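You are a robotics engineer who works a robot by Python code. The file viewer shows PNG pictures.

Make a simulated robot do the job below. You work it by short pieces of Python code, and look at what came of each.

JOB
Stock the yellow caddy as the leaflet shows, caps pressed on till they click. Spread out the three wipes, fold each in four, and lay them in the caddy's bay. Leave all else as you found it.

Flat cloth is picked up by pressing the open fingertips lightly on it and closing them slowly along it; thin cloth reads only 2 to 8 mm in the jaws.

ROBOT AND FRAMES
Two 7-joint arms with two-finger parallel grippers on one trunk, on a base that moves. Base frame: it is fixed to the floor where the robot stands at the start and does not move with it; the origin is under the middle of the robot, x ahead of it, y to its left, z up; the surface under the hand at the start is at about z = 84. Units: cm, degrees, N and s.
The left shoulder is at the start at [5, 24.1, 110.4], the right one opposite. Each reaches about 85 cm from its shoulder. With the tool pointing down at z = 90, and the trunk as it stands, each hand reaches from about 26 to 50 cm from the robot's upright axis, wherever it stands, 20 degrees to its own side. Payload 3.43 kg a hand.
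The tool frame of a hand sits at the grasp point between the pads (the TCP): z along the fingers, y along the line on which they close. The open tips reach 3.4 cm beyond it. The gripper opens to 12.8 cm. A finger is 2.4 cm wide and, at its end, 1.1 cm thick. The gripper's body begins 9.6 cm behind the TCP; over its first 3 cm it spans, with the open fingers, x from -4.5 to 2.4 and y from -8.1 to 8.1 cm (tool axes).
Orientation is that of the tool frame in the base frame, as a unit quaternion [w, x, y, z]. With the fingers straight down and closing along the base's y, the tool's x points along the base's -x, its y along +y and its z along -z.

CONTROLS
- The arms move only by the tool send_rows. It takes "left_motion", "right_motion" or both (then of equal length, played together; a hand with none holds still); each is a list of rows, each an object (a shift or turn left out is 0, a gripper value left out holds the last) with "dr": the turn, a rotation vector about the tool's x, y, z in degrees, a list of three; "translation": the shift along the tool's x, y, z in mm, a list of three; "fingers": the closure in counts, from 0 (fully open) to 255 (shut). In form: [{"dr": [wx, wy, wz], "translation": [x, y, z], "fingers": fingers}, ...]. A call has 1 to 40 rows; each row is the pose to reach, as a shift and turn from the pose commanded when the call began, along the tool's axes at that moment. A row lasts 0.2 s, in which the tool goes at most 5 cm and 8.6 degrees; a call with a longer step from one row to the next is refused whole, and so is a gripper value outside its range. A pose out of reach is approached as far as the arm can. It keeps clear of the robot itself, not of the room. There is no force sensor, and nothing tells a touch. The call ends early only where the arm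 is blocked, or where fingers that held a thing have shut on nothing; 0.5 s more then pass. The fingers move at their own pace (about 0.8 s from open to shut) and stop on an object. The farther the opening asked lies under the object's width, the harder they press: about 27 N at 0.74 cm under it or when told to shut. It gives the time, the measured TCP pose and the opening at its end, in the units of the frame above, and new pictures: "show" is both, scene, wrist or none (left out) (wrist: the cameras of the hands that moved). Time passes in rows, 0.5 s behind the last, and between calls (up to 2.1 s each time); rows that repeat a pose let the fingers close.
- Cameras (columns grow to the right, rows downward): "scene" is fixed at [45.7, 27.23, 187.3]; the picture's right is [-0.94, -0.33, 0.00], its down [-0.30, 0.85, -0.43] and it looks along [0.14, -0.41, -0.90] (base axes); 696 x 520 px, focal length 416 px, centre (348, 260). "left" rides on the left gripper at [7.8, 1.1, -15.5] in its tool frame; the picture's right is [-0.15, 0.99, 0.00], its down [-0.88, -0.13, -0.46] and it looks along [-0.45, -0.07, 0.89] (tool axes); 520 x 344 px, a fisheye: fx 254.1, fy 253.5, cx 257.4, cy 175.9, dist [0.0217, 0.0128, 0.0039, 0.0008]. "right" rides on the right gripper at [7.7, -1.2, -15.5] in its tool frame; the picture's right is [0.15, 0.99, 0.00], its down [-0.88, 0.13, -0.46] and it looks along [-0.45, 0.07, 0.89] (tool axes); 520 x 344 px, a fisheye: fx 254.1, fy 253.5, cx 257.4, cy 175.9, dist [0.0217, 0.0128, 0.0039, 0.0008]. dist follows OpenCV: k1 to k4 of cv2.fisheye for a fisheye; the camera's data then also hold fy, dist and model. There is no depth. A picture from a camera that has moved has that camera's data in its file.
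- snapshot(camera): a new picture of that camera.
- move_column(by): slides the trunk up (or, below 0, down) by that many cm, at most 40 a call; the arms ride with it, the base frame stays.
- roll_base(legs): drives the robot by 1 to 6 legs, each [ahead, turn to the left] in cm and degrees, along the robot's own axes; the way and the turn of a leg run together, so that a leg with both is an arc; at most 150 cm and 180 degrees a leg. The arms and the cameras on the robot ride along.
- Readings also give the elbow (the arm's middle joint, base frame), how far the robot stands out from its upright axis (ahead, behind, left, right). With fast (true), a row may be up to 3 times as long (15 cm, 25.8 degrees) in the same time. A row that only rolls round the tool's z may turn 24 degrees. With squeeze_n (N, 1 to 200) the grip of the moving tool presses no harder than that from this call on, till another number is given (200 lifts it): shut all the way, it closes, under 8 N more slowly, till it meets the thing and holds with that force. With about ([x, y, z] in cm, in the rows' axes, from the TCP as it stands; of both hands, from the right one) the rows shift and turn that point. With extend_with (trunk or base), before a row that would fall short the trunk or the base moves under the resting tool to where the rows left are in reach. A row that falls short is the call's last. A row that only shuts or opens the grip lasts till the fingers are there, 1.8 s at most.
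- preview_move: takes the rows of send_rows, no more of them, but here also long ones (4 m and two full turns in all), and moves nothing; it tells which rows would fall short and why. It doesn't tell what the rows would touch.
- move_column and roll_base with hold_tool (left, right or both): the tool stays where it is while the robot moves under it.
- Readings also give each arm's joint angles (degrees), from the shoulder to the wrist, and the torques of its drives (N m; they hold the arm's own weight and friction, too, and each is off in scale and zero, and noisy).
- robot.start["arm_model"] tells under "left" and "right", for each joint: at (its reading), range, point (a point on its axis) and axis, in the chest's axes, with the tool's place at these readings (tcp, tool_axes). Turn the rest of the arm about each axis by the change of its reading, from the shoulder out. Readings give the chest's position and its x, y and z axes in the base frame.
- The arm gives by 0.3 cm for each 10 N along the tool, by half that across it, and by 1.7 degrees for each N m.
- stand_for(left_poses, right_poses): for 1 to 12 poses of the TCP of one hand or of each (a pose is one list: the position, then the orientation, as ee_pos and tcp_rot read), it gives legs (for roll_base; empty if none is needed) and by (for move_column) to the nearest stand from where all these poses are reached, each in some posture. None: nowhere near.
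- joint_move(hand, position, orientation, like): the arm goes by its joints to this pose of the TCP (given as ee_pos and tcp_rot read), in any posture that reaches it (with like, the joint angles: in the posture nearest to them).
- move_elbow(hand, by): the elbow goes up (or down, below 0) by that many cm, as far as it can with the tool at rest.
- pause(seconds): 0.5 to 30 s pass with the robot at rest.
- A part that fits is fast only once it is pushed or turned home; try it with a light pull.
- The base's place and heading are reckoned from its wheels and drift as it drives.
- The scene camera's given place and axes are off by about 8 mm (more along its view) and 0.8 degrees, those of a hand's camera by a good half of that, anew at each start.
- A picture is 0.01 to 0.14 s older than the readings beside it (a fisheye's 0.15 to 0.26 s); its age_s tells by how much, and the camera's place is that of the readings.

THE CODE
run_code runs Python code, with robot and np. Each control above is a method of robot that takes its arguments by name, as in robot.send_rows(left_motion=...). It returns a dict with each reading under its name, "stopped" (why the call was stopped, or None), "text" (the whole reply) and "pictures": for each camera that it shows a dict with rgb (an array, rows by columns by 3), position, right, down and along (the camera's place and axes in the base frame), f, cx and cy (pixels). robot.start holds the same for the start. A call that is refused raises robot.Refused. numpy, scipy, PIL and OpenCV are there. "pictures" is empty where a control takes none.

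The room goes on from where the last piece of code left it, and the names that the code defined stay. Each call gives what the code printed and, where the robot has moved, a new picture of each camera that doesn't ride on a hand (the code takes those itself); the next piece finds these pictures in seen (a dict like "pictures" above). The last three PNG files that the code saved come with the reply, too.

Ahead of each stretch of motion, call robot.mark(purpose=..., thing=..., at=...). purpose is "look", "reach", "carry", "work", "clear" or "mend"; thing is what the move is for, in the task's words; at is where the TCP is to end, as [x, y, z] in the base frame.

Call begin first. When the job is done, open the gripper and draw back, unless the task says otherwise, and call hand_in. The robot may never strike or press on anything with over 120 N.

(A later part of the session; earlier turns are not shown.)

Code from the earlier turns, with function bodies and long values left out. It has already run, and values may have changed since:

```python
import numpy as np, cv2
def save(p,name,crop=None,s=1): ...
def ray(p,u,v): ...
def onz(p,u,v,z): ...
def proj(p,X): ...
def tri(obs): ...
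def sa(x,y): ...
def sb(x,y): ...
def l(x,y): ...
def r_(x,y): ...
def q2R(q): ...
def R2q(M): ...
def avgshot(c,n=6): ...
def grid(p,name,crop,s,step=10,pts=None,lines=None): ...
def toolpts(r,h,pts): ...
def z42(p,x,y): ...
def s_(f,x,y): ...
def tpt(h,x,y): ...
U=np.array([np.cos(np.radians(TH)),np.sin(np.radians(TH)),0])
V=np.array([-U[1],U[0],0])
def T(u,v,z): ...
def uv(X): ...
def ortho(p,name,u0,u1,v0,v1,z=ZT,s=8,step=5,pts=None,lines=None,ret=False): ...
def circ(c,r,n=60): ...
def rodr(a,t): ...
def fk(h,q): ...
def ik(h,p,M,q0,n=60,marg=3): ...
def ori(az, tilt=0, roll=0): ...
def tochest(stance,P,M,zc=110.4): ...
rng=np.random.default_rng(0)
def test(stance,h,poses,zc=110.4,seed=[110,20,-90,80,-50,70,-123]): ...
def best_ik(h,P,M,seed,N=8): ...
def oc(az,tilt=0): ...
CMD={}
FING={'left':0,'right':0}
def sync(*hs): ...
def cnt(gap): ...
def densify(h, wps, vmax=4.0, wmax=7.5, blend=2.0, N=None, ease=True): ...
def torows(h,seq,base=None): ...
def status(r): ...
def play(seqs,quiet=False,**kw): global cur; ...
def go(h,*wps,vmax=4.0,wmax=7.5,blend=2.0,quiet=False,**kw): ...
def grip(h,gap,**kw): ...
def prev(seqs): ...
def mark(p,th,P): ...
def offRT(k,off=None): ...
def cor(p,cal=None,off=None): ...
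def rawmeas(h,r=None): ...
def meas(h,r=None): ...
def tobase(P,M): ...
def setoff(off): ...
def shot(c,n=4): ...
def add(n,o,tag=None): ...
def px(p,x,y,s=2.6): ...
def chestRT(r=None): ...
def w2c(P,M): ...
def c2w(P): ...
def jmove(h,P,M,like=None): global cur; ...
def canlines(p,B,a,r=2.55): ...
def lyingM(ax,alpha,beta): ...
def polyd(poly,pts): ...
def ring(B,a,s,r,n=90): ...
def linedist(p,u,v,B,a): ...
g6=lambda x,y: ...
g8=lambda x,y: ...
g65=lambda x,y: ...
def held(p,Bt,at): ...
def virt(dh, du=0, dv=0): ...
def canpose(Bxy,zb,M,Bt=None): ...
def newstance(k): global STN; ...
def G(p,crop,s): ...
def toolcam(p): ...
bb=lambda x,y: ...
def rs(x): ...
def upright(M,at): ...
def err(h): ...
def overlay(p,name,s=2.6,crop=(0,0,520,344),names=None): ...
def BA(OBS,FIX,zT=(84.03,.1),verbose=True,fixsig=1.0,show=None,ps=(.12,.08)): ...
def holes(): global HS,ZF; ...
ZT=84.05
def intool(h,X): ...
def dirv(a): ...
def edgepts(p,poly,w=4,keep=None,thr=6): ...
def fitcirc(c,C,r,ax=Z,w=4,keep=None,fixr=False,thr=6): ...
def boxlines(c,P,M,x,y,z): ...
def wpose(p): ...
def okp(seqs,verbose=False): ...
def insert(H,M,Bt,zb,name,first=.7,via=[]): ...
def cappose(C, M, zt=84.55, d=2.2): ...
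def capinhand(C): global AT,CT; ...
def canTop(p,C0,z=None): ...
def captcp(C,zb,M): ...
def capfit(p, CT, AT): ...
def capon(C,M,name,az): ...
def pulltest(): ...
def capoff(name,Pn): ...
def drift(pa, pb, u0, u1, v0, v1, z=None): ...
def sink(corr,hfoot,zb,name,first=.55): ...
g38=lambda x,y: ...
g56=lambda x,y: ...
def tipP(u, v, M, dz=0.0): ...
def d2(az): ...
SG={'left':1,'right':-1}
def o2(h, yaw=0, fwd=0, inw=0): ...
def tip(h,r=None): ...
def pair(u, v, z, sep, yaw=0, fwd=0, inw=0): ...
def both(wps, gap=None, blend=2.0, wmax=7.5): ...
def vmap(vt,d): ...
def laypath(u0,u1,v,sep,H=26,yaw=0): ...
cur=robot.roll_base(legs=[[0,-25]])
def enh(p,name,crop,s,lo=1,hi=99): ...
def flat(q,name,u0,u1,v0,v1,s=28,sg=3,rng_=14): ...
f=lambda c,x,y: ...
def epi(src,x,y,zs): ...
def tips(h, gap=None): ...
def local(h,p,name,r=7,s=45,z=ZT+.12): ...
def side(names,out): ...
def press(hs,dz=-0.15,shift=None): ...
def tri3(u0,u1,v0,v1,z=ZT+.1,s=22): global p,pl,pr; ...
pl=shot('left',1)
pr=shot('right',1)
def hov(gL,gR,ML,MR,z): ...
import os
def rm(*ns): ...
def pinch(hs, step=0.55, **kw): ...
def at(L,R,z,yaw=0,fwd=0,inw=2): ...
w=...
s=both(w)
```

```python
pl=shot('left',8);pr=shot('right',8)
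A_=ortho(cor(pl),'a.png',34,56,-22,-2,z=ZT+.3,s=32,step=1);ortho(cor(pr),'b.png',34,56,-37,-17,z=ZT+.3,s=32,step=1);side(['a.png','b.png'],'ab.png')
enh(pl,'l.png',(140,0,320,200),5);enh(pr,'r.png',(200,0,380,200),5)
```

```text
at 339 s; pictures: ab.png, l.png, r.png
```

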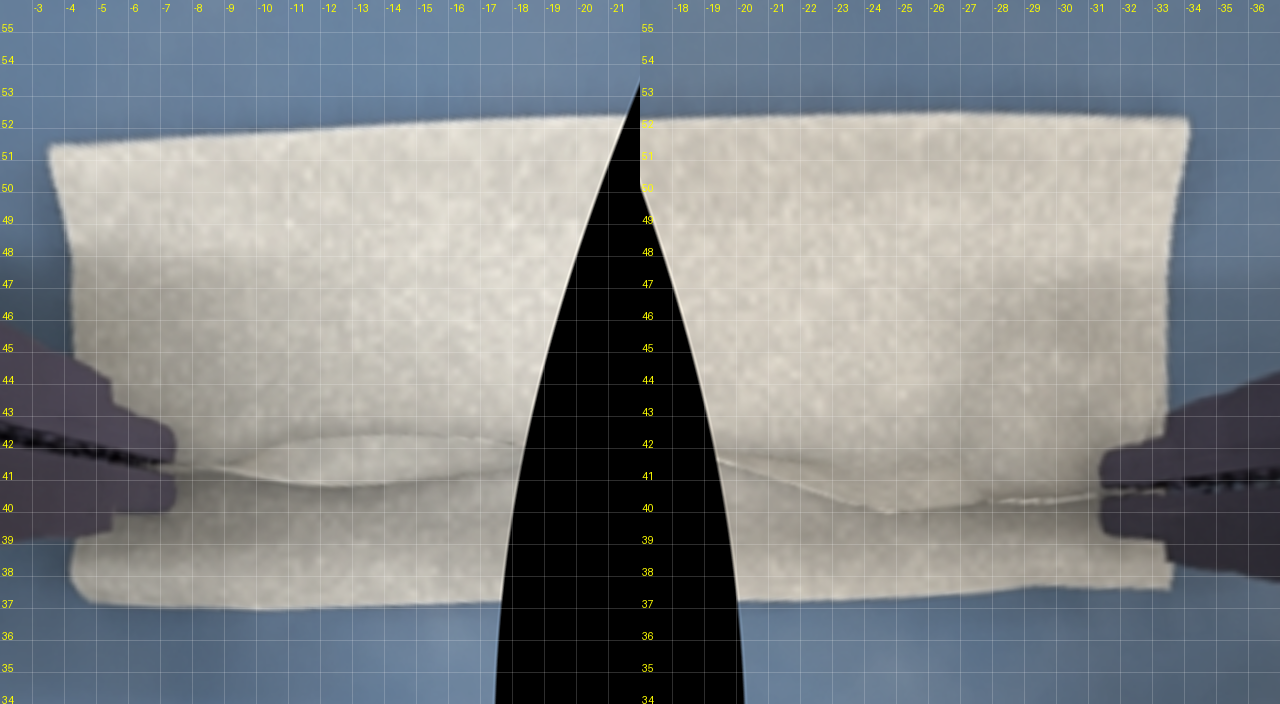

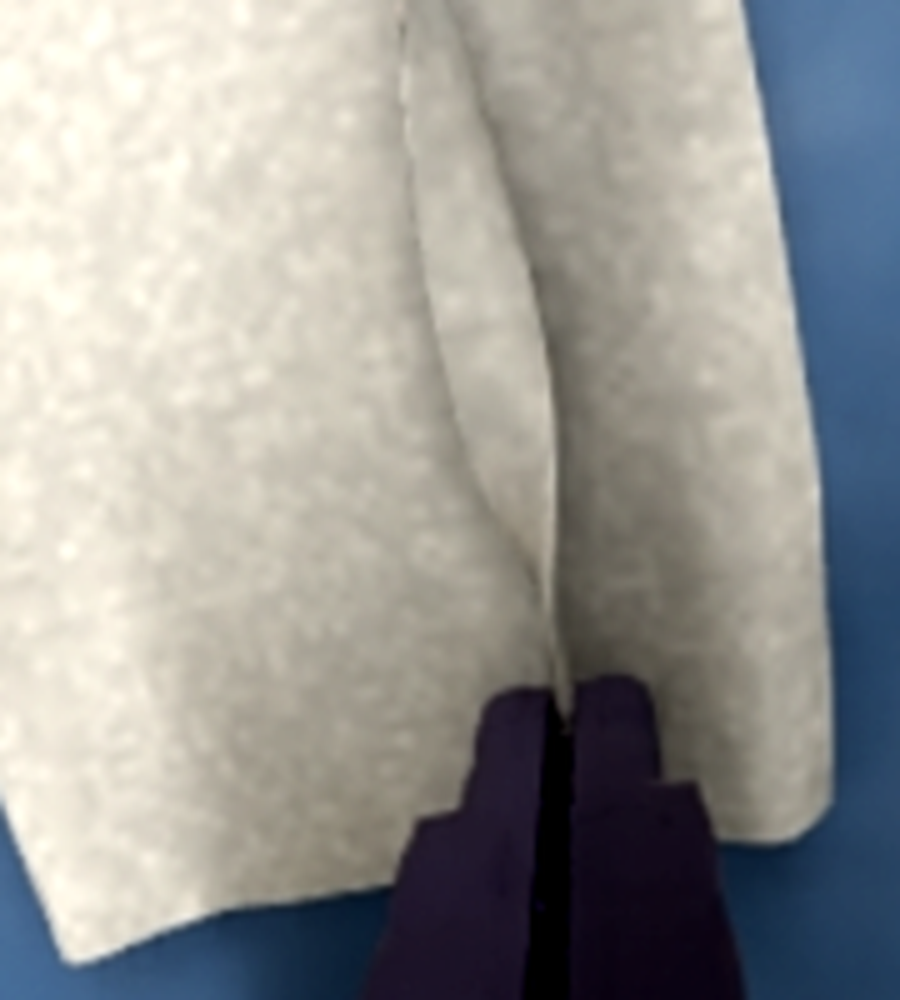

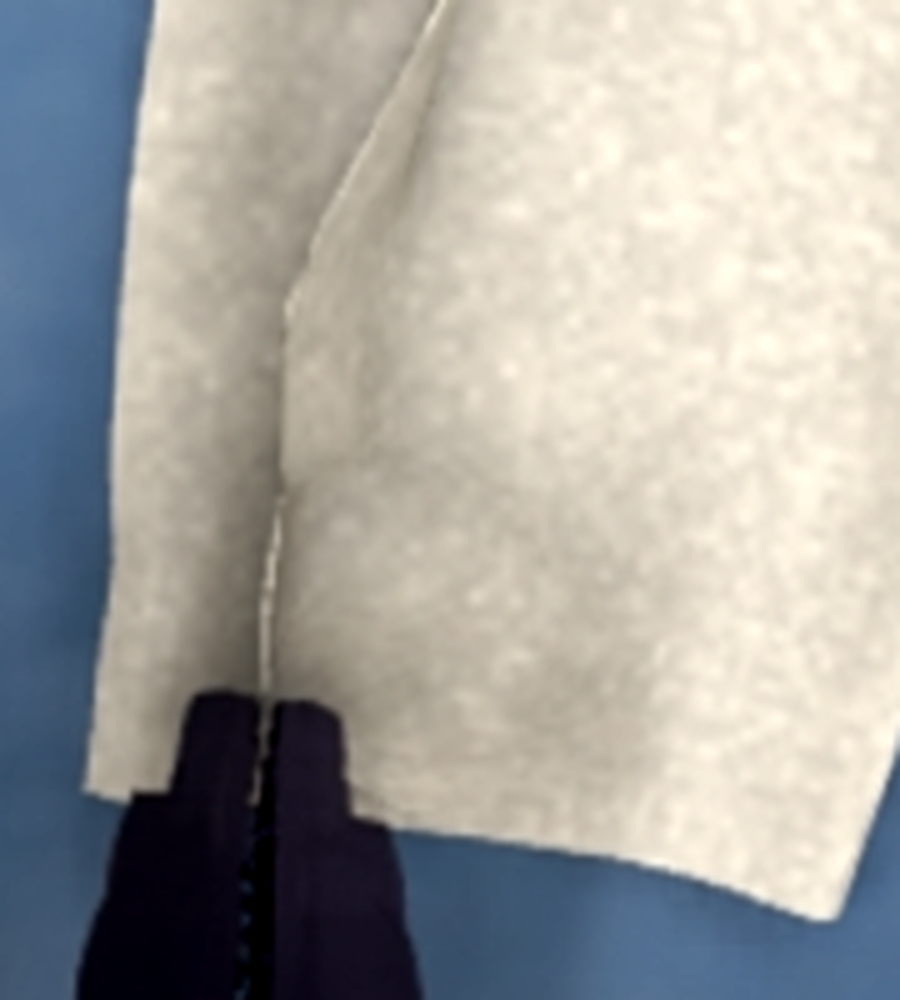

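```python
w1=[(at((41.0,-6.4),(40.3,-32.1),1.3,0,20),0.6)]
s1=both(w1,blend=1.2);assert okp(s1)
play(s1)
grip(['left','right'],2.4,quiet=True)
w2=[(at((37.5,-6.4),(37.0,-32.1),1.0,0,10),1.0),(at((35.5,-6.4),(35.5,-32.1),2.0,0,4),1.2),(at((38,-6.4),(38,-32.1),7,0,0),2.0)]
s2=both(w2,blend=1.5);assert okp(s2)
mark('clear','grey wipe',w2[-1][0]['right'][0])
play(s2)
pl=shot('left',8);pr=shot('right',8)
ortho(cor(pl),'a.png',34,56,-22,-2,z=ZT+.3,s=32,step=1);ortho(cor(pr),'b.png',34,56,-37,-17,z=ZT+.3,s=32,step=1);side(['a.png','b.png'],'ab.png')
save(pl,'l.png',None,2);save(pr,'r.png',None,2)
```

```text
t 340.4 stopped None
  left [39.87 -6.34 88.52] err [ 0.03 -0.05 -0.02] 0.2deg gap 0.22 [ 109.    2. -101.  124.  -95.   84.   49.]
  right [ 39.12 -32.33  88.57] err [-0.02 -0.11  0.03] 0.3deg gap 0.17 [ 104.   78. -104.  137. -100.   72.  -48.]
t 343.5 stopped None
  left [37.96 -6.38 94.43] err [-0.04 -0.1  -0.02] 0.2deg gap 2.41 [106.  11. -88. 117. -75.  86.  33.]
  right [ 38.01 -32.37  94.42] err [ 0.01 -0.16 -0.03] 0.3deg gap 2.38 [ 112.   65. -100.  122.  -75.   92.  -51.]
at 343 s; pictures: scene, ab.png, l.png, r.png
```

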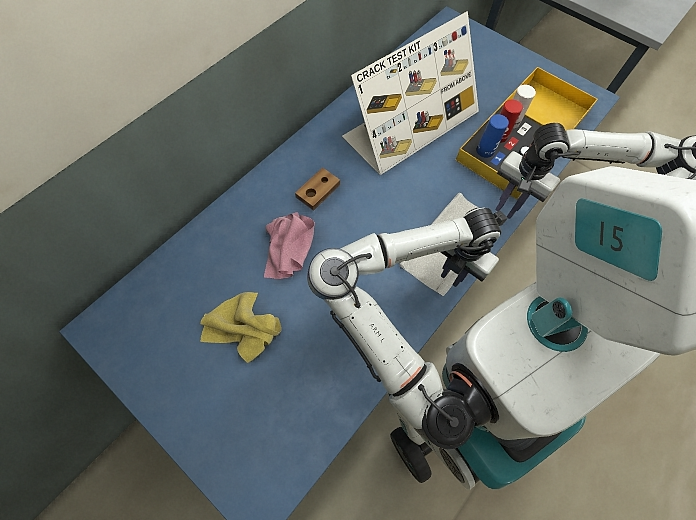

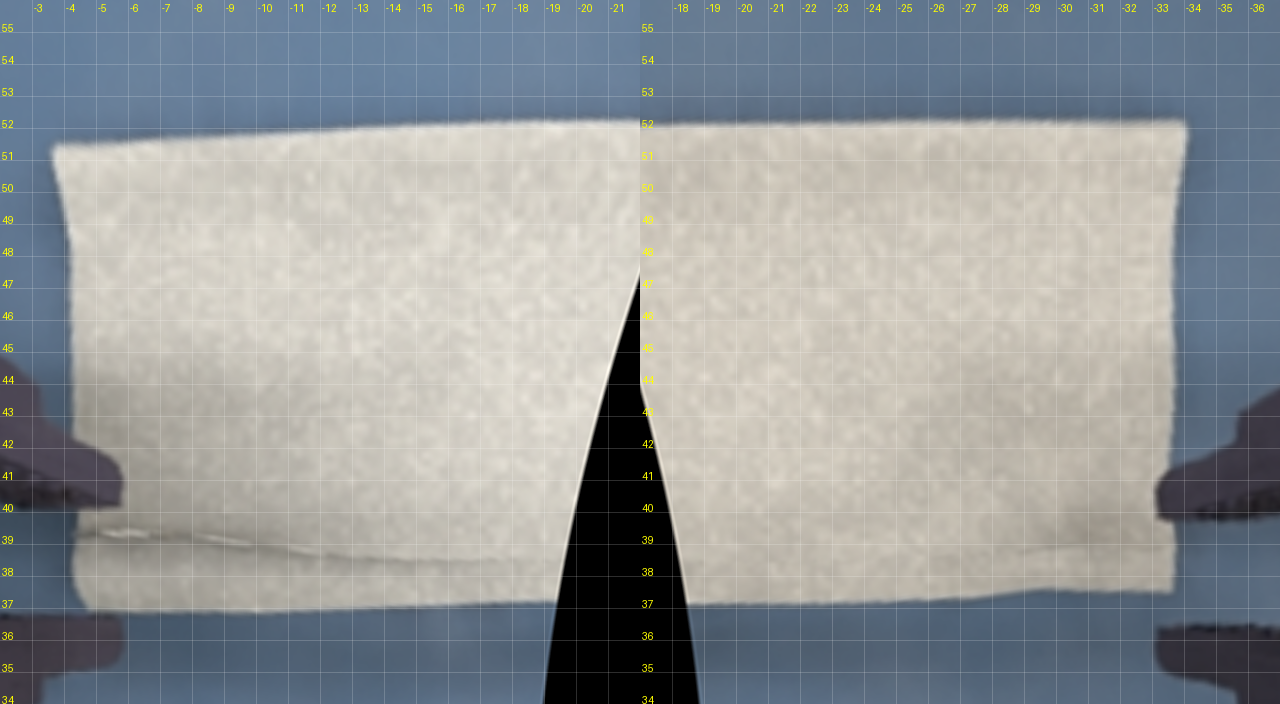

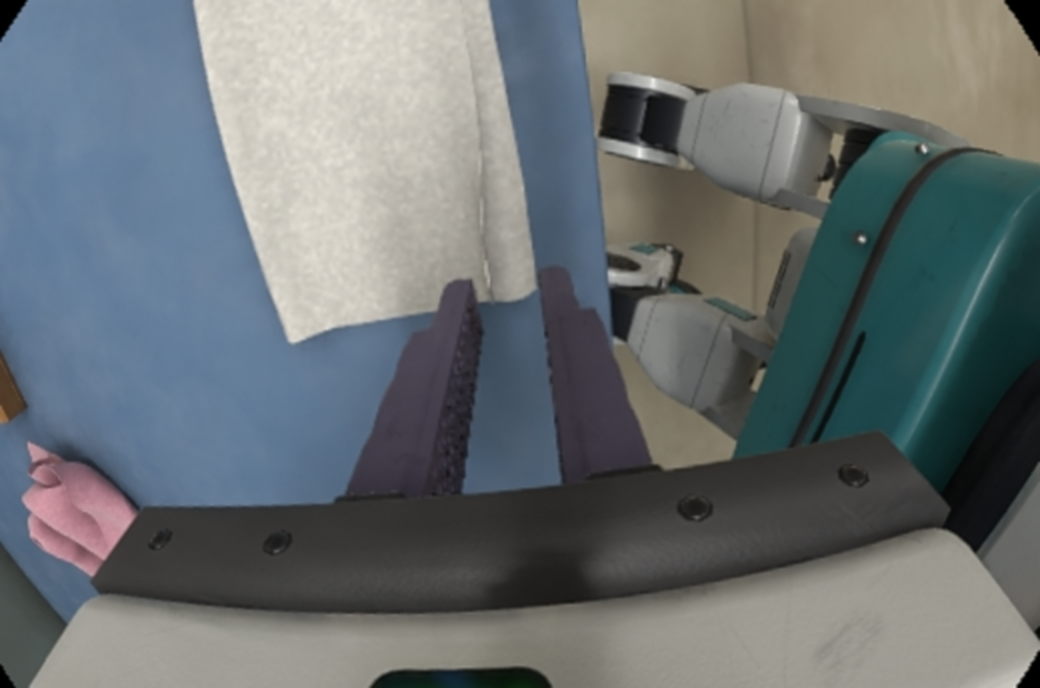

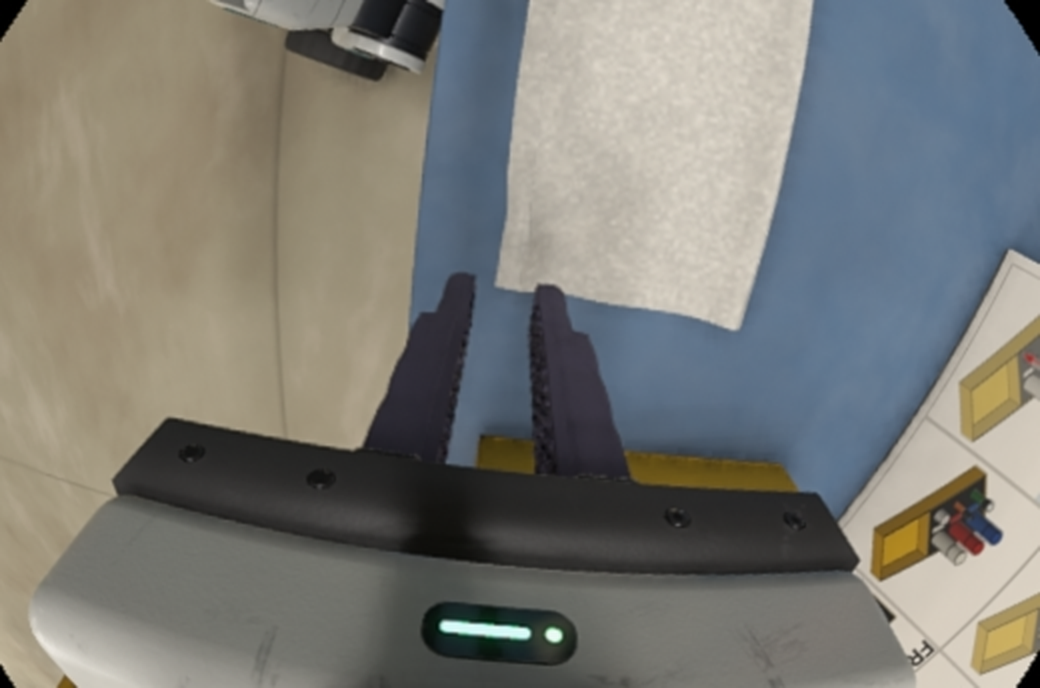

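```python
def o3(ca,side_lean=0,back=0):
    # camera azimuth ca; fingers lean away from the camera by back; then fingers lean toward +v by side_lean
    return rodr(U,np.radians(side_lean))@oc(ca,-back)
print(uv(o3(0,20,0)[:,2]),uv(o3(0,0,10)[:,2]))
def at2(Lc,Rc,z,sl=0,bl=6,br=6):
    out={}
    for h,c,M in(('left',Lc,o3(0,sl,bl)),('right',Rc,o3(180,sl,br))):
        out[h]=(T(c[0],c[1],ZT+z)-3.4*M[:,2],M)
    return out
def trial(dh,w,du=0,dv=0):
    vt=virt(dh,du,dv);return okp(both([(vmap(vt,a),b) for a,b in w]))
for dh in(0,-10,-15,-20,-25,-30):
  for bl,br in((3,9),(8,4)):
    w=[(at2((50,-5.7),(39.3,-5.7),6,0,bl,br),4),(at2((50,-5.7),(39.3,-5.7),0,0,bl,br),4),(at2((50,-19),(39.3,-19),11,0,bl,br),4),(at2((50,-31),(39.3,-31),1.3,8,bl,br),4)]
    print(dh,bl,br,trial(dh,w))
```

```text
[-0.    0.34 -0.94] [-0.17 -0.   -0.98]
   24 left hand would fall short: row 21, 22, 23, 24 (row 21: the arm would meet the robot's body; short by 4.1 cm and 2.0 degrees; no clear posture reaches the last pose from 
0 3 9 False
   24 left hand would fall short: row 20, 21, 22, 23, 24 (row 20: the arm would meet the robot's body; short by 0.6 cm and 0.0 degrees; no clear posture reaches the last pose f
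0 8 4 False
   25 left hand would fall short: row 23, 24, 25 (row 23: the arm would meet the robot's body; short by 1.4 cm and 1.0 degrees; no clear posture reaches the last pose from here
-10 3 9 False
   25 left hand would fall short: row 23, 24, 25 (row 23: the arm would meet the robot's body; short by 1.5 cm and 1.0 degrees; no clear posture reaches the last pose from here
-10 8 4 False
   26 left hand would fall short: row 25, 26 (row 25: the arm would meet the robot's body; short by 1.2 cm and 1.0 degrees; no clear posture reaches the last pose from here; it
-15 3 9 False
   26 left hand would fall short: row 25, 26 (row 25: the arm would meet the robot's body; short by 1.6 cm and 1.0 degrees; no clear posture reaches the last pose from here; it
-15 8 4 False
-20 3 9 True
-20 8 4 True
-25 3 9 True
-25 8 4 True
-30 3 9 True
-30 8 4 True
at 343 s; pictures: scene
```

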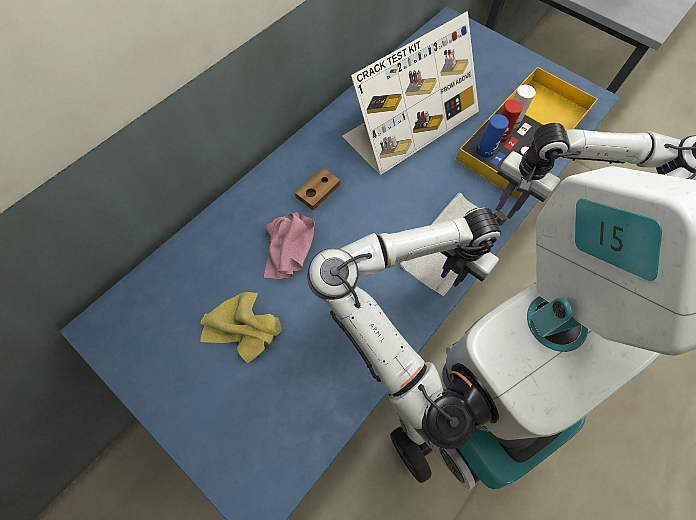

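```python
from scipy.spatial import cKDTree
def boxpts(x0,x1,y0,y1,z0,z1,d=1.2):
    g=[np.linspace(a,b,max(2,int(np.ceil((b-a)/d))+1)) for a,b in((x0,x1),(y0,y1),(z0,z1))]
    return np.stack(np.meshgrid(*g),-1).reshape(-1,3)
def handpts(gap=4):
    w=gap/2;S=rng.normal(size=(500,3));S=S/np.linalg.norm(S,axis=1)[:,None]*6.8+[0,0,-23.6]
    return np.vstack([boxpts(-1.2,1.2,w,w+1.1,0,3.4),boxpts(-1.2,1.2,-w-1.1,-w,0,3.4),boxpts(-1.3,1.3,w,w+2.3,-9.6,0),boxpts(-1.3,1.3,-w-2.3,-w,-9.6,0),
      boxpts(-4.5,2.4,-8.1,8.1,-12.6,-9.6),boxpts(-4.7,3.5,-8.1,8.1,-17,-12.6),boxpts(3.5,10.3,-3.3,3.3,-19,-14),S])
HP=handpts()
def clear2(s):
    n=max(len(x) for x in s.values());out=[]
    for i in range(n):
        X={}
        for h in SG:
            q=s[h][min(i,len(s[h])-1)] if h in s else CMD[h];X[h]=q[0]+HP@q[1].T
        out.append(cKDTree(X['left']).query(X['right'])[0].min())
    return np.round(out,1)
CANS=[(54.3,-48.3,2.8,100.4),(54.3,-55.9,2.8,100.4),(54.3,-63.4,2.8,100.4),(43.6,-47.6,1.9,97.6),(43.9,-55.5,1,97.5),(43.9,-63,2.2,92)]
def clearC(seq,gap=4):
    H=handpts(gap);out=[]
    for q in seq:
        X=q[0]+H@q[1].T;u,v,z=X@U,X@V,X[:,2];d=1e9
        for a,b,r,t in CANS: d=min(d,np.hypot(np.maximum(np.hypot(u-a,v-b)-r,0),np.maximum(z-t,0)).min())
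        for u0,u1,v0,v1 in[(38.5,60.5,-68.4,-43.1),(38.5,38.9,-89,-68),(60.1,60.5,-89,-68),(38.5,60.5,-89.1,-88.6)]:
            d=min(d,np.sqrt(np.maximum(np.maximum(u0-u,u-u1),0)**2+np.maximum(np.maximum(v0-v,v-v1),0)**2+np.maximum(z-89.4,0)**2).min())
        out.append(d)
    return np.round(out,1)
G2=lambda z:at2((49.8,-5.6),(39.8,-5.8),z,0,8,8)
def toG2():
    sl=densify('left',[(*G2(6)['left'],4.6,3.0)]);sr=densify('right',[(*G2(6)['right'],4.6,1.7)])
    return {'left':sl,'right':sr}
s=toG2();print(len(s['left']),len(s['right']),clear2(s))
e=at2((49.8,-33),(39.8,-33),1.2,10,8,8);print(clearC([e['left'],e['right']],2.5))
```

```text
14 18 [5.6 3.6 1.7 4.2 1.6 2.6 0.4 0.2 0.2 0.1 0.1 0.3 1.7 2.6 3.3 3.9 4.  4. ]
[1.6 2.5]
at 343 s; pictures: none, as the robot has not moved
```

```python
def toG2():
    g6=G2(6);g2=G2(1.8)
    sl=densify('left',[(*g6['left'],4.6,3.0)],wmax=8)
    sr=densify('right',[(T(37.5,-26,94.5),o3(165,0,6),4.0,3),(*g6['right'],4.6,3.0)],wmax=8)
    n=len(sr);return {'left':sl+[sl[-1]]*(n-len(sl)),'right':sr}
s=toG2();print(len(s['left']),clear2(s))
assert clear2(s).min()>2.5
mark('reach','grey wipe',G2(0)['right'][0])
cur=robot.roll_base(legs=[[0,-22]],hold_tool='both');print(cur['stopped']);newstance(7);status(cur)
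s=toG2();print(clear2(s).min(),okp(s))
```

```text
18 [6.  4.6 4.1 6.6 6.1 6.6 5.6 6.4 6.7 6.2 4.  2.4 4.  4.5 4.6 4.4 4.  4. ]
Traceback (most recent call last):
  File "code136", line 7, in <module>
    assert clear2(s).min()>2.5
           ^^^^^^^^^^^^^^^^^^^
AssertionError
at 343 s; pictures: none, as the robot has not moved
```

```python
def toG2():
    g6=G2(6)
    sl=densify('left',[(*g6['left'],4.6,3.0)],wmax=8)
    sr=densify('right',[(T(37.5,-28,94.5),o3(172,0,7),4.0,3),(*g6['right'],4.6,3.0)],wmax=8)
    n=len(sr);return {'left':sl+[sl[-1]]*(n-len(sl)),'right':sr}
s=toG2();print(len(s['left']),clear2(s))
assert clear2(s).min()>2.5
mark('reach','grey wipe',G2(0)['right'][0])
cur=robot.roll_base(legs=[[0,-22]],hold_tool='both');print(cur['stopped']);newstance(7);status(cur)
s=toG2();print(clear2(s).min(),okp(s))
```

```text
20 [6.1 5.  4.6 7.5 7.2 8.1 7.2 8.  8.7 8.8 8.  6.2 5.1 5.1 5.  4.9 4.9 4.4 4.  4. ]
None
t 347.5 stopped None
  left [37.87 -6.62 94.41] err [0. 0. 0.] 0.0deg gap 2.41 [109.  33. -90. 134. -72.  86.  50.]
  right [ 37.66 -32.61  94.46] err [0. 0. 0.] 0.0deg gap 2.38 [107.  32. -97. 100. -74.  88. -62.]
4.0 True
at 348 s; pictures: scene
```

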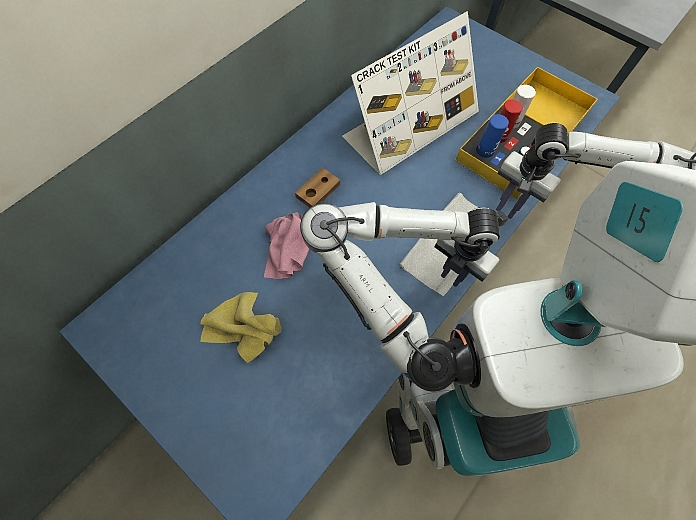

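```python
G2=lambda z:at2((49.6,-5.8),(40.1,-5.9),z,0,8,8)
s=toG2();n=len(s['left'])
old=dict(CMD);oldF=dict(FING)
for h in SG: CMD[h]=s[h][-1][:2];FING[h]=s[h][-1][2]
s2=both([(G2(2.0),1.3,4.6)],blend=1.2)
CMD.update(old);FING.update(oldF)
s={h:s[h]+s2[h] for h in SG};print(clear2(s).min());assert okp(s)
play(s)
pl=shot('left');pr=shot('right');local('left',pl,'a.png');local('right',pr,'b.png');side(['a.png','b.png'],'ab.png');save(pl,'l.png',None,2);save(pr,'r.png',None,2)
```

```text
3.5
t 353.0 stopped None
  left [50.05 -5.79 89.4 ] err [-0.03  0.01 -0.02] 0.2deg gap 4.7 [ 106.   50. -104.  120.  -74.   81.  108.]
  right [39.57 -5.89 89.4 ] err [-0.05  0.01 -0.02] 0.1deg gap 4.56 [ 102.   -4.  -94.  109.  -88.   79. -106.]
at 353 s; pictures: scene, ab.png, l.png, r.png
```

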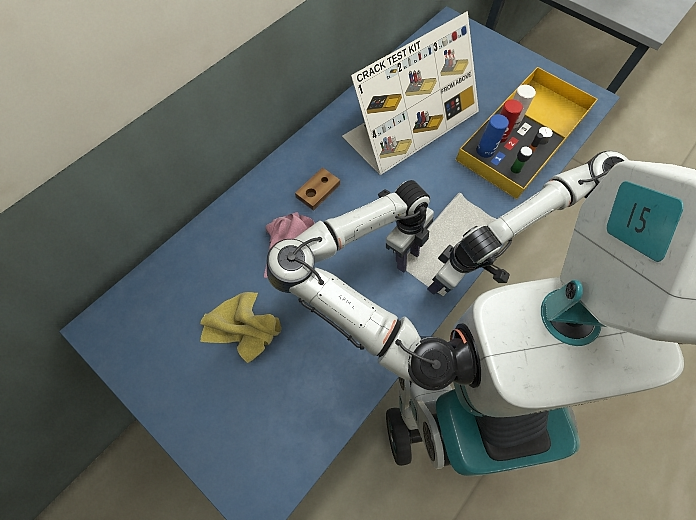

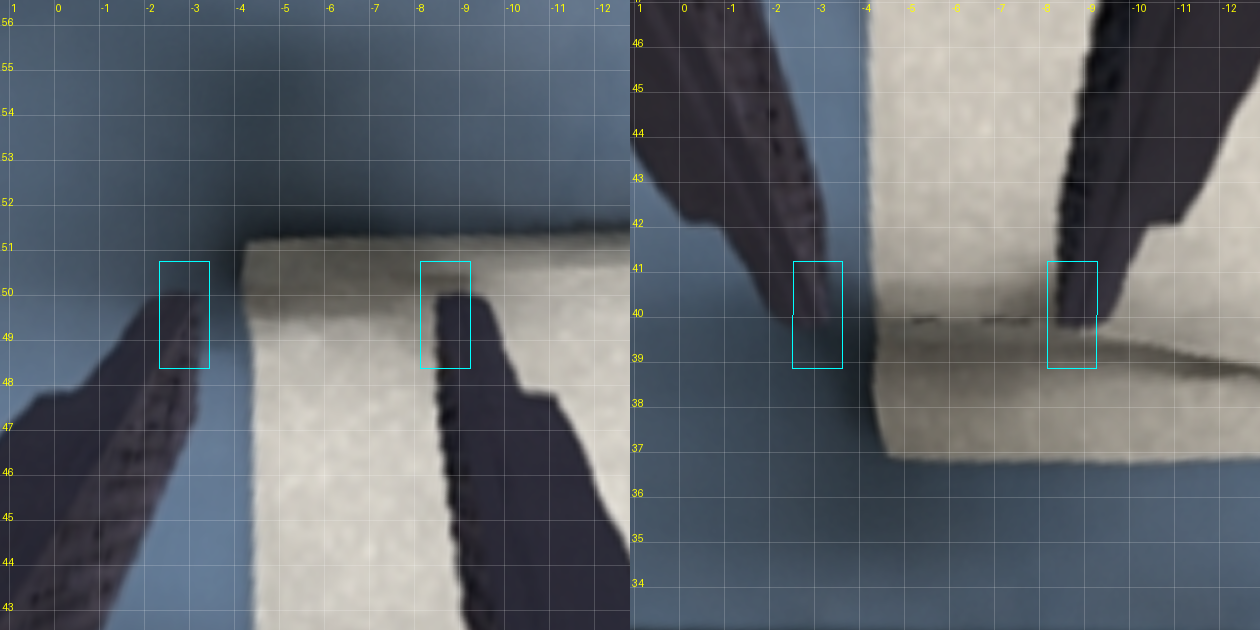

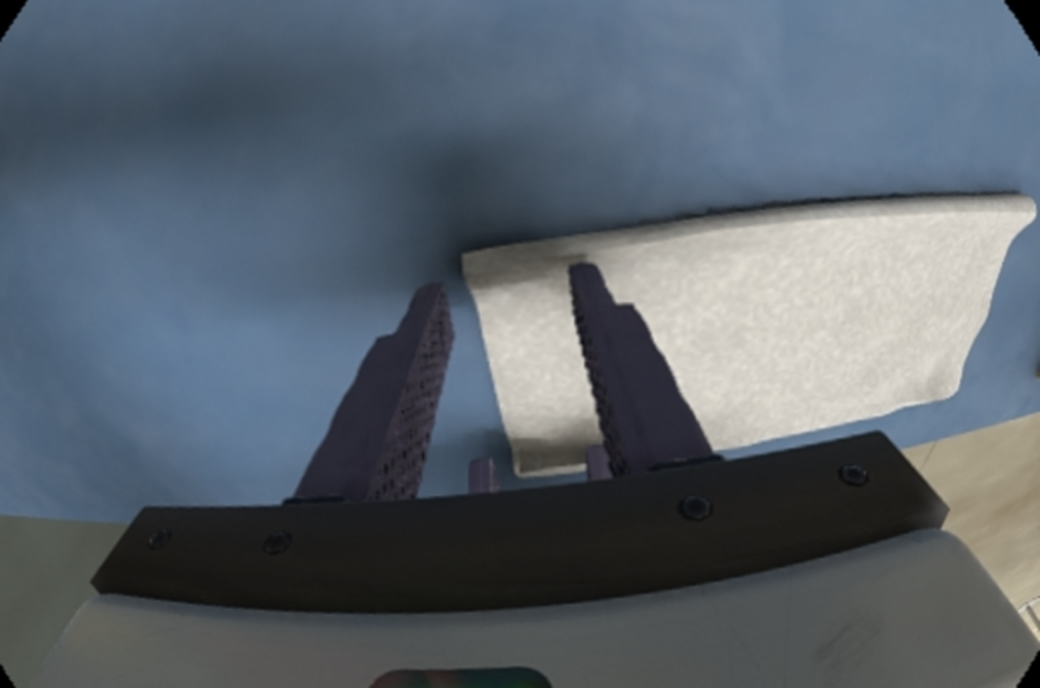

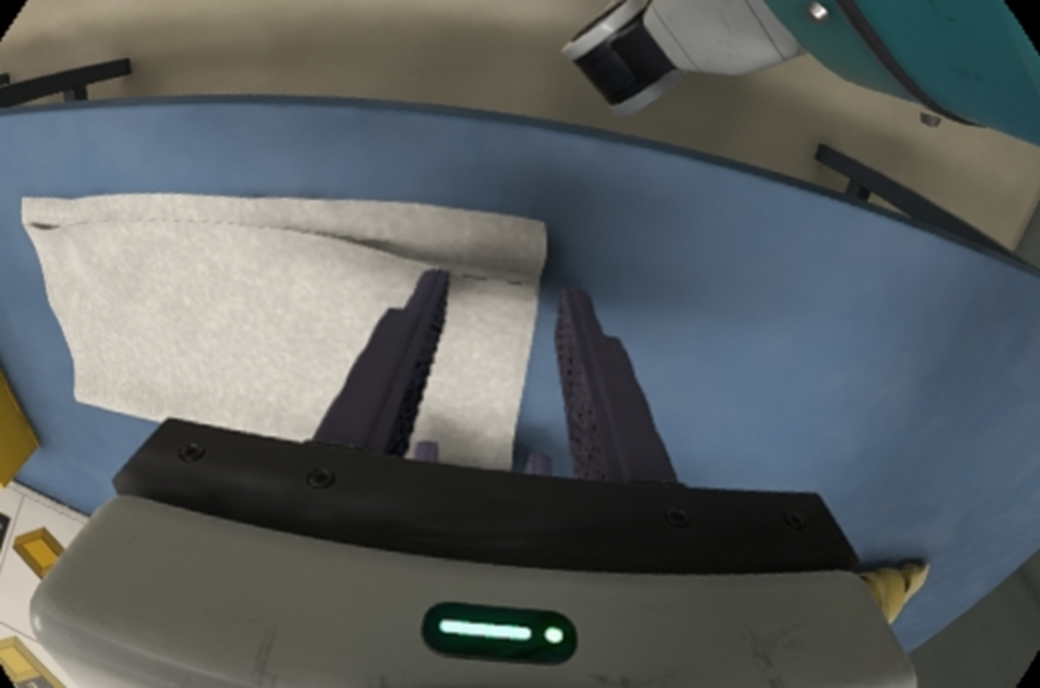

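```python
pr=shot('right',12);p=shot('scene',12)
enh(pr,'r.png',(150,90,300,190),8,5,99.5);enh(p,'s.png',(395,240,475,305),14)
```

```text
at 353 s; pictures: r.png, s.png
```

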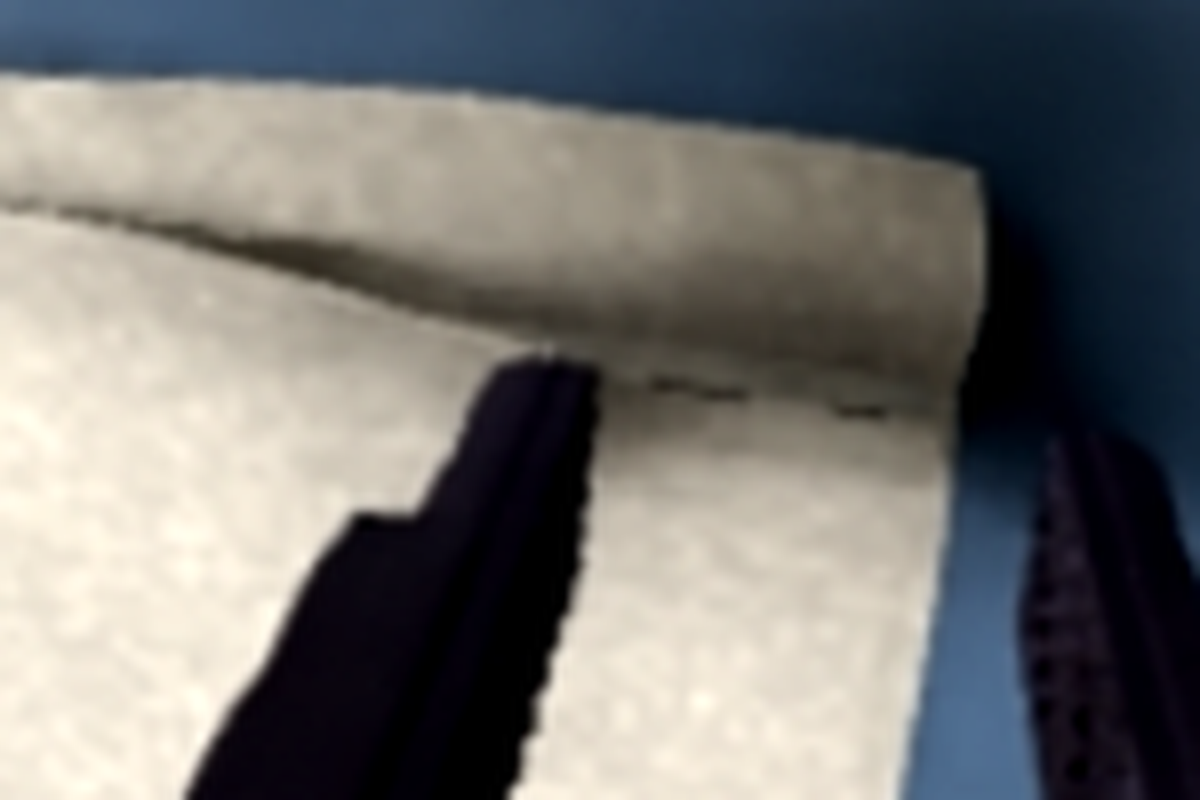

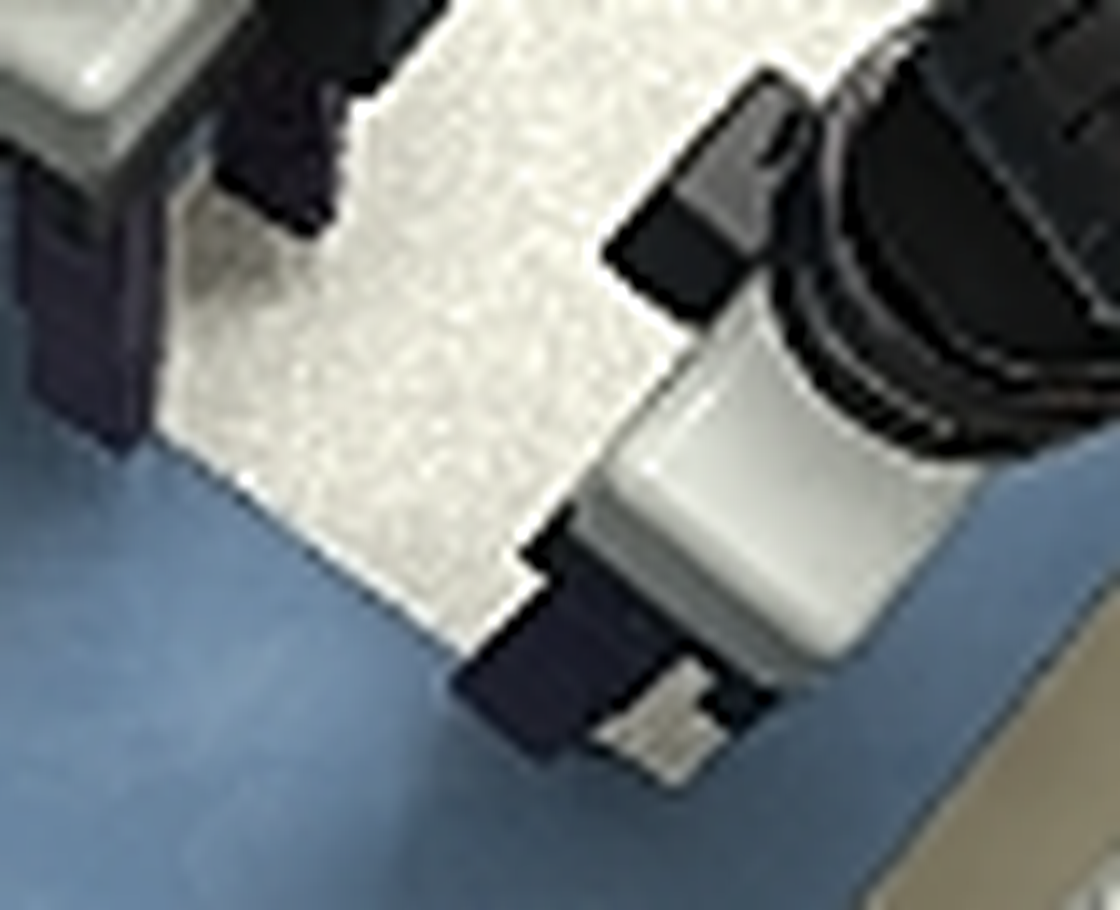

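```python
def pinch(hs,step=1.0,**kw):
    hs=[hs] if isinstance(hs,str) else hs
    seqs={};n=max(3,int(round((max(cur[h+'_finger_gap'] for h in hs)-0.9)/step)))
    for h in hs:
        a=cur[h+'_finger_gap'];P,M=CMD[h];gs=np.linspace(a,0.9,n+1)[1:]
        seqs[h]=[(P,M,cnt(x)) for x in gs]+[(P,M,255)]
    return play(seqs,**kw)
press(['left','right'],-0.22,shift={'left':(-0.1,0),'right':(0.9,0)})
assert all(0.1<err(h)[2]<0.6 for h in SG)
pinch(['left','right'])
pl=shot('left');pr=shot('right');save(pl,'l.png',None,2);save(pr,'r.png',None,2)
ortho(cor(pl),'a.png',34,56,-37,0,z=ZT+.3,s=26,step=1);ortho(cor(pr),'b.png',34,56,-37,0,z=ZT+.3,s=26,step=1);side(['a.png','b.png'],'ab.png');rm('a.png','b.png');save(pl,'l.png',None,2);save(pr,'r.png',None,2)
```

```text
t 354.3 stopped None
  left [49.9  -5.8  87.62] err [-0.07 -0.    0.26] 0.5deg gap 4.68 [ 104.   50. -105.  120.  -77.   79.  108.]
  right [40.49 -5.88 87.71] err [-0.04  0.02  0.35] 0.3deg gap 4.56 [ 101.   -5.  -96.  107.  -90.   78. -107.]
t 361.9 stopped None
  left [49.88 -5.92 87.74] err [-0.09 -0.12  0.38] 0.3deg gap 0.39 [ 104.   50. -105.  120.  -76.   79.  108.]
  right [40.58 -5.91 87.81] err [ 0.06 -0.01  0.45] 0.5deg gap 0.84 [ 100.   -5.  -96.  107.  -90.   78. -108.]
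at 362 s; pictures: scene, ab.png, l.png, r.png
```

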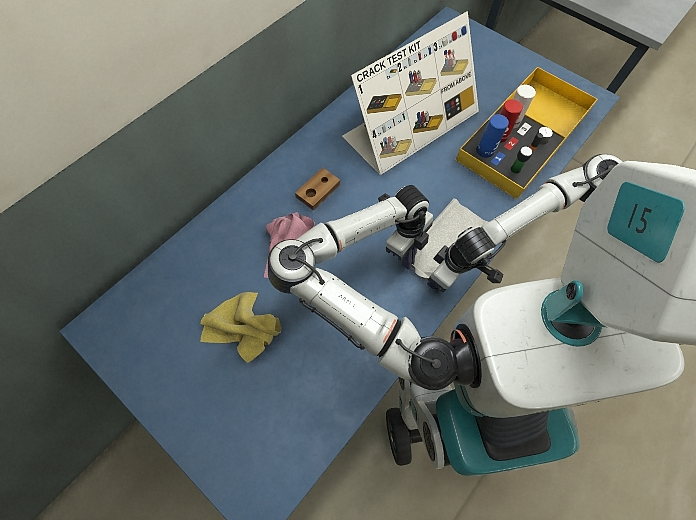

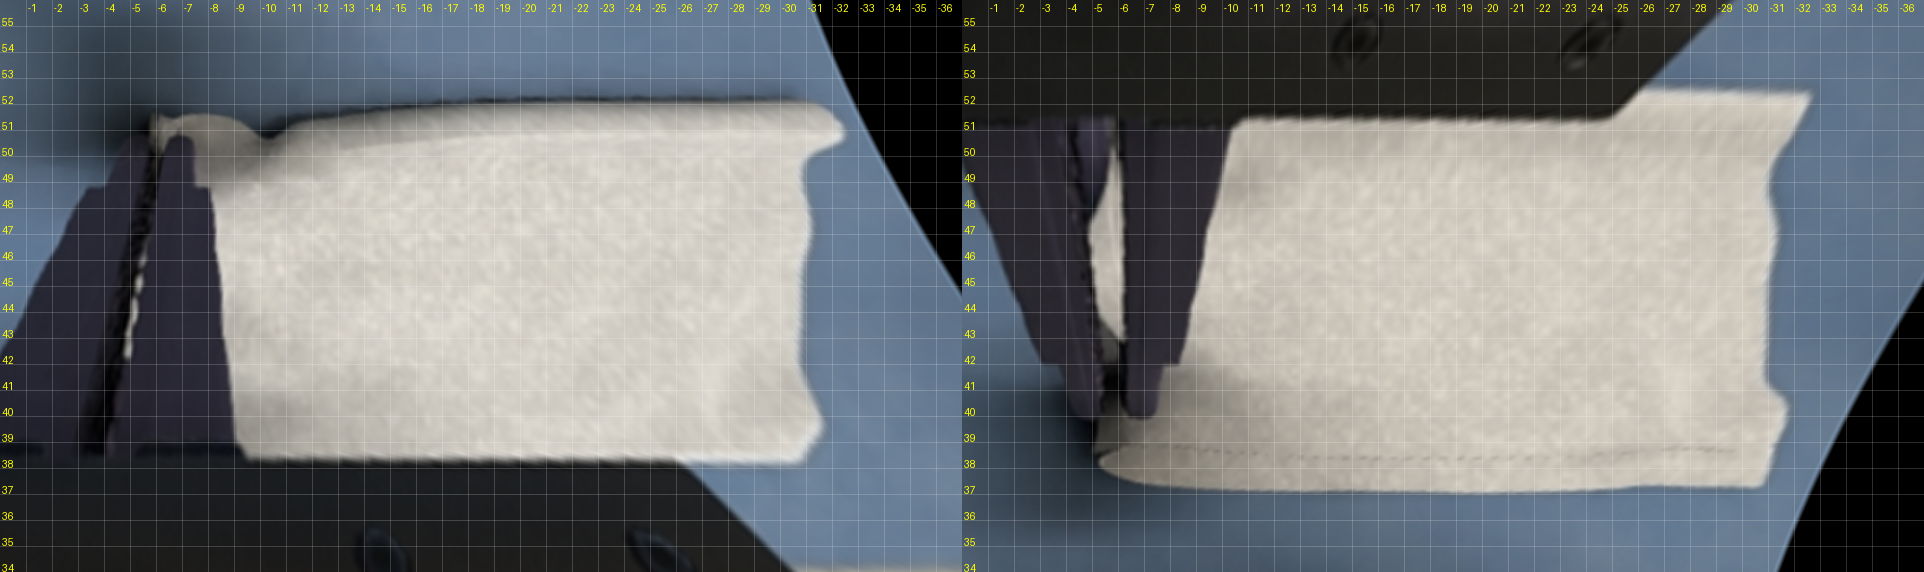

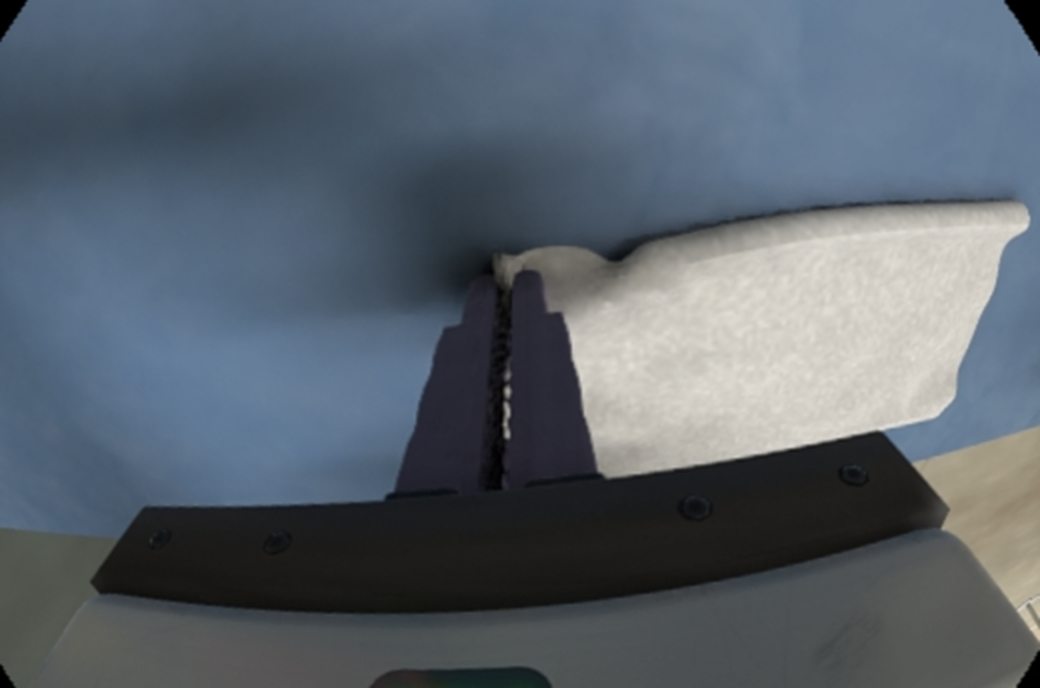

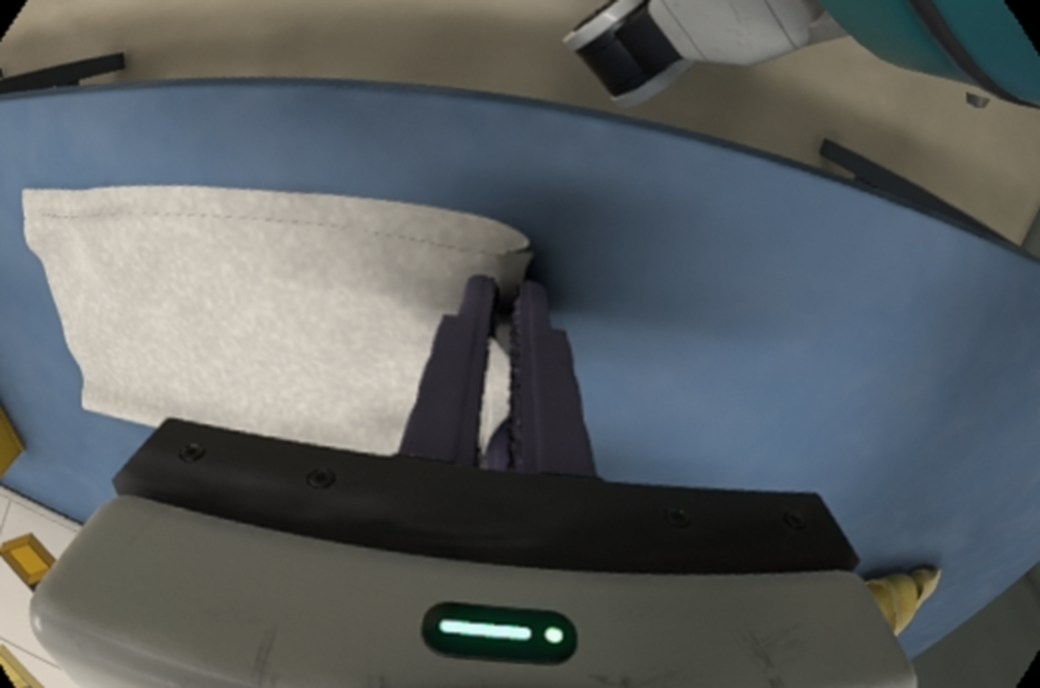

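```python
def A2(v,z,sl=0,ul=49.6,ur=41.0): return at2((ul,v),(ur,v),z,sl,8,8)
w=[(A2(-7.5,2.4,0,49.5),1.0),(A2(-16.2,10.6,3),2.0),(A2(-24.5,4.3,12,49.9),2.0),(A2(-26.7,2.0,16,50.0),1.0)]
s=both(w);print(clear2(s).min(),clearC(s['left']).min(),clearC(s['right']).min());assert okp(s)
mark('work','grey wipe',w[-1][0]['right'][0])
play(s)
def two(u0,u1,v0,v1,z=ZT+.3,s=30):
    global pl,pr
    pl=shot('left');pr=shot('right')
    ortho(cor(pl),'a.png',u0,u1,v0,v1,z=z,s=s,step=1);ortho(cor(pr),'b.png',u0,u1,v0,v1,z=z,s=s,step=1);side(['a.png','b.png'],'ab.png');rm('a.png','b.png')
    save(pl,'l.png',None,2);save(pr,'r.png',None,2)
two(34,56,-36,-11)
```

```text
2.5 6.0 7.0
t 366.1 stopped None
  left [ 50.36 -27.63  89.3 ] err [-0.12 -0.    0.01] 0.3deg gap 0.28 [  98.   -6. -105.   42.  -65.  101.   89.]
  right [ 40.65 -27.63  89.34] err [ 0.12 -0.01  0.05] 0.5deg gap 0.31 [  91.   34.  -88.  102.  -78.   77. -152.]
at 366 s; pictures: scene, ab.png, l.png, r.png
```

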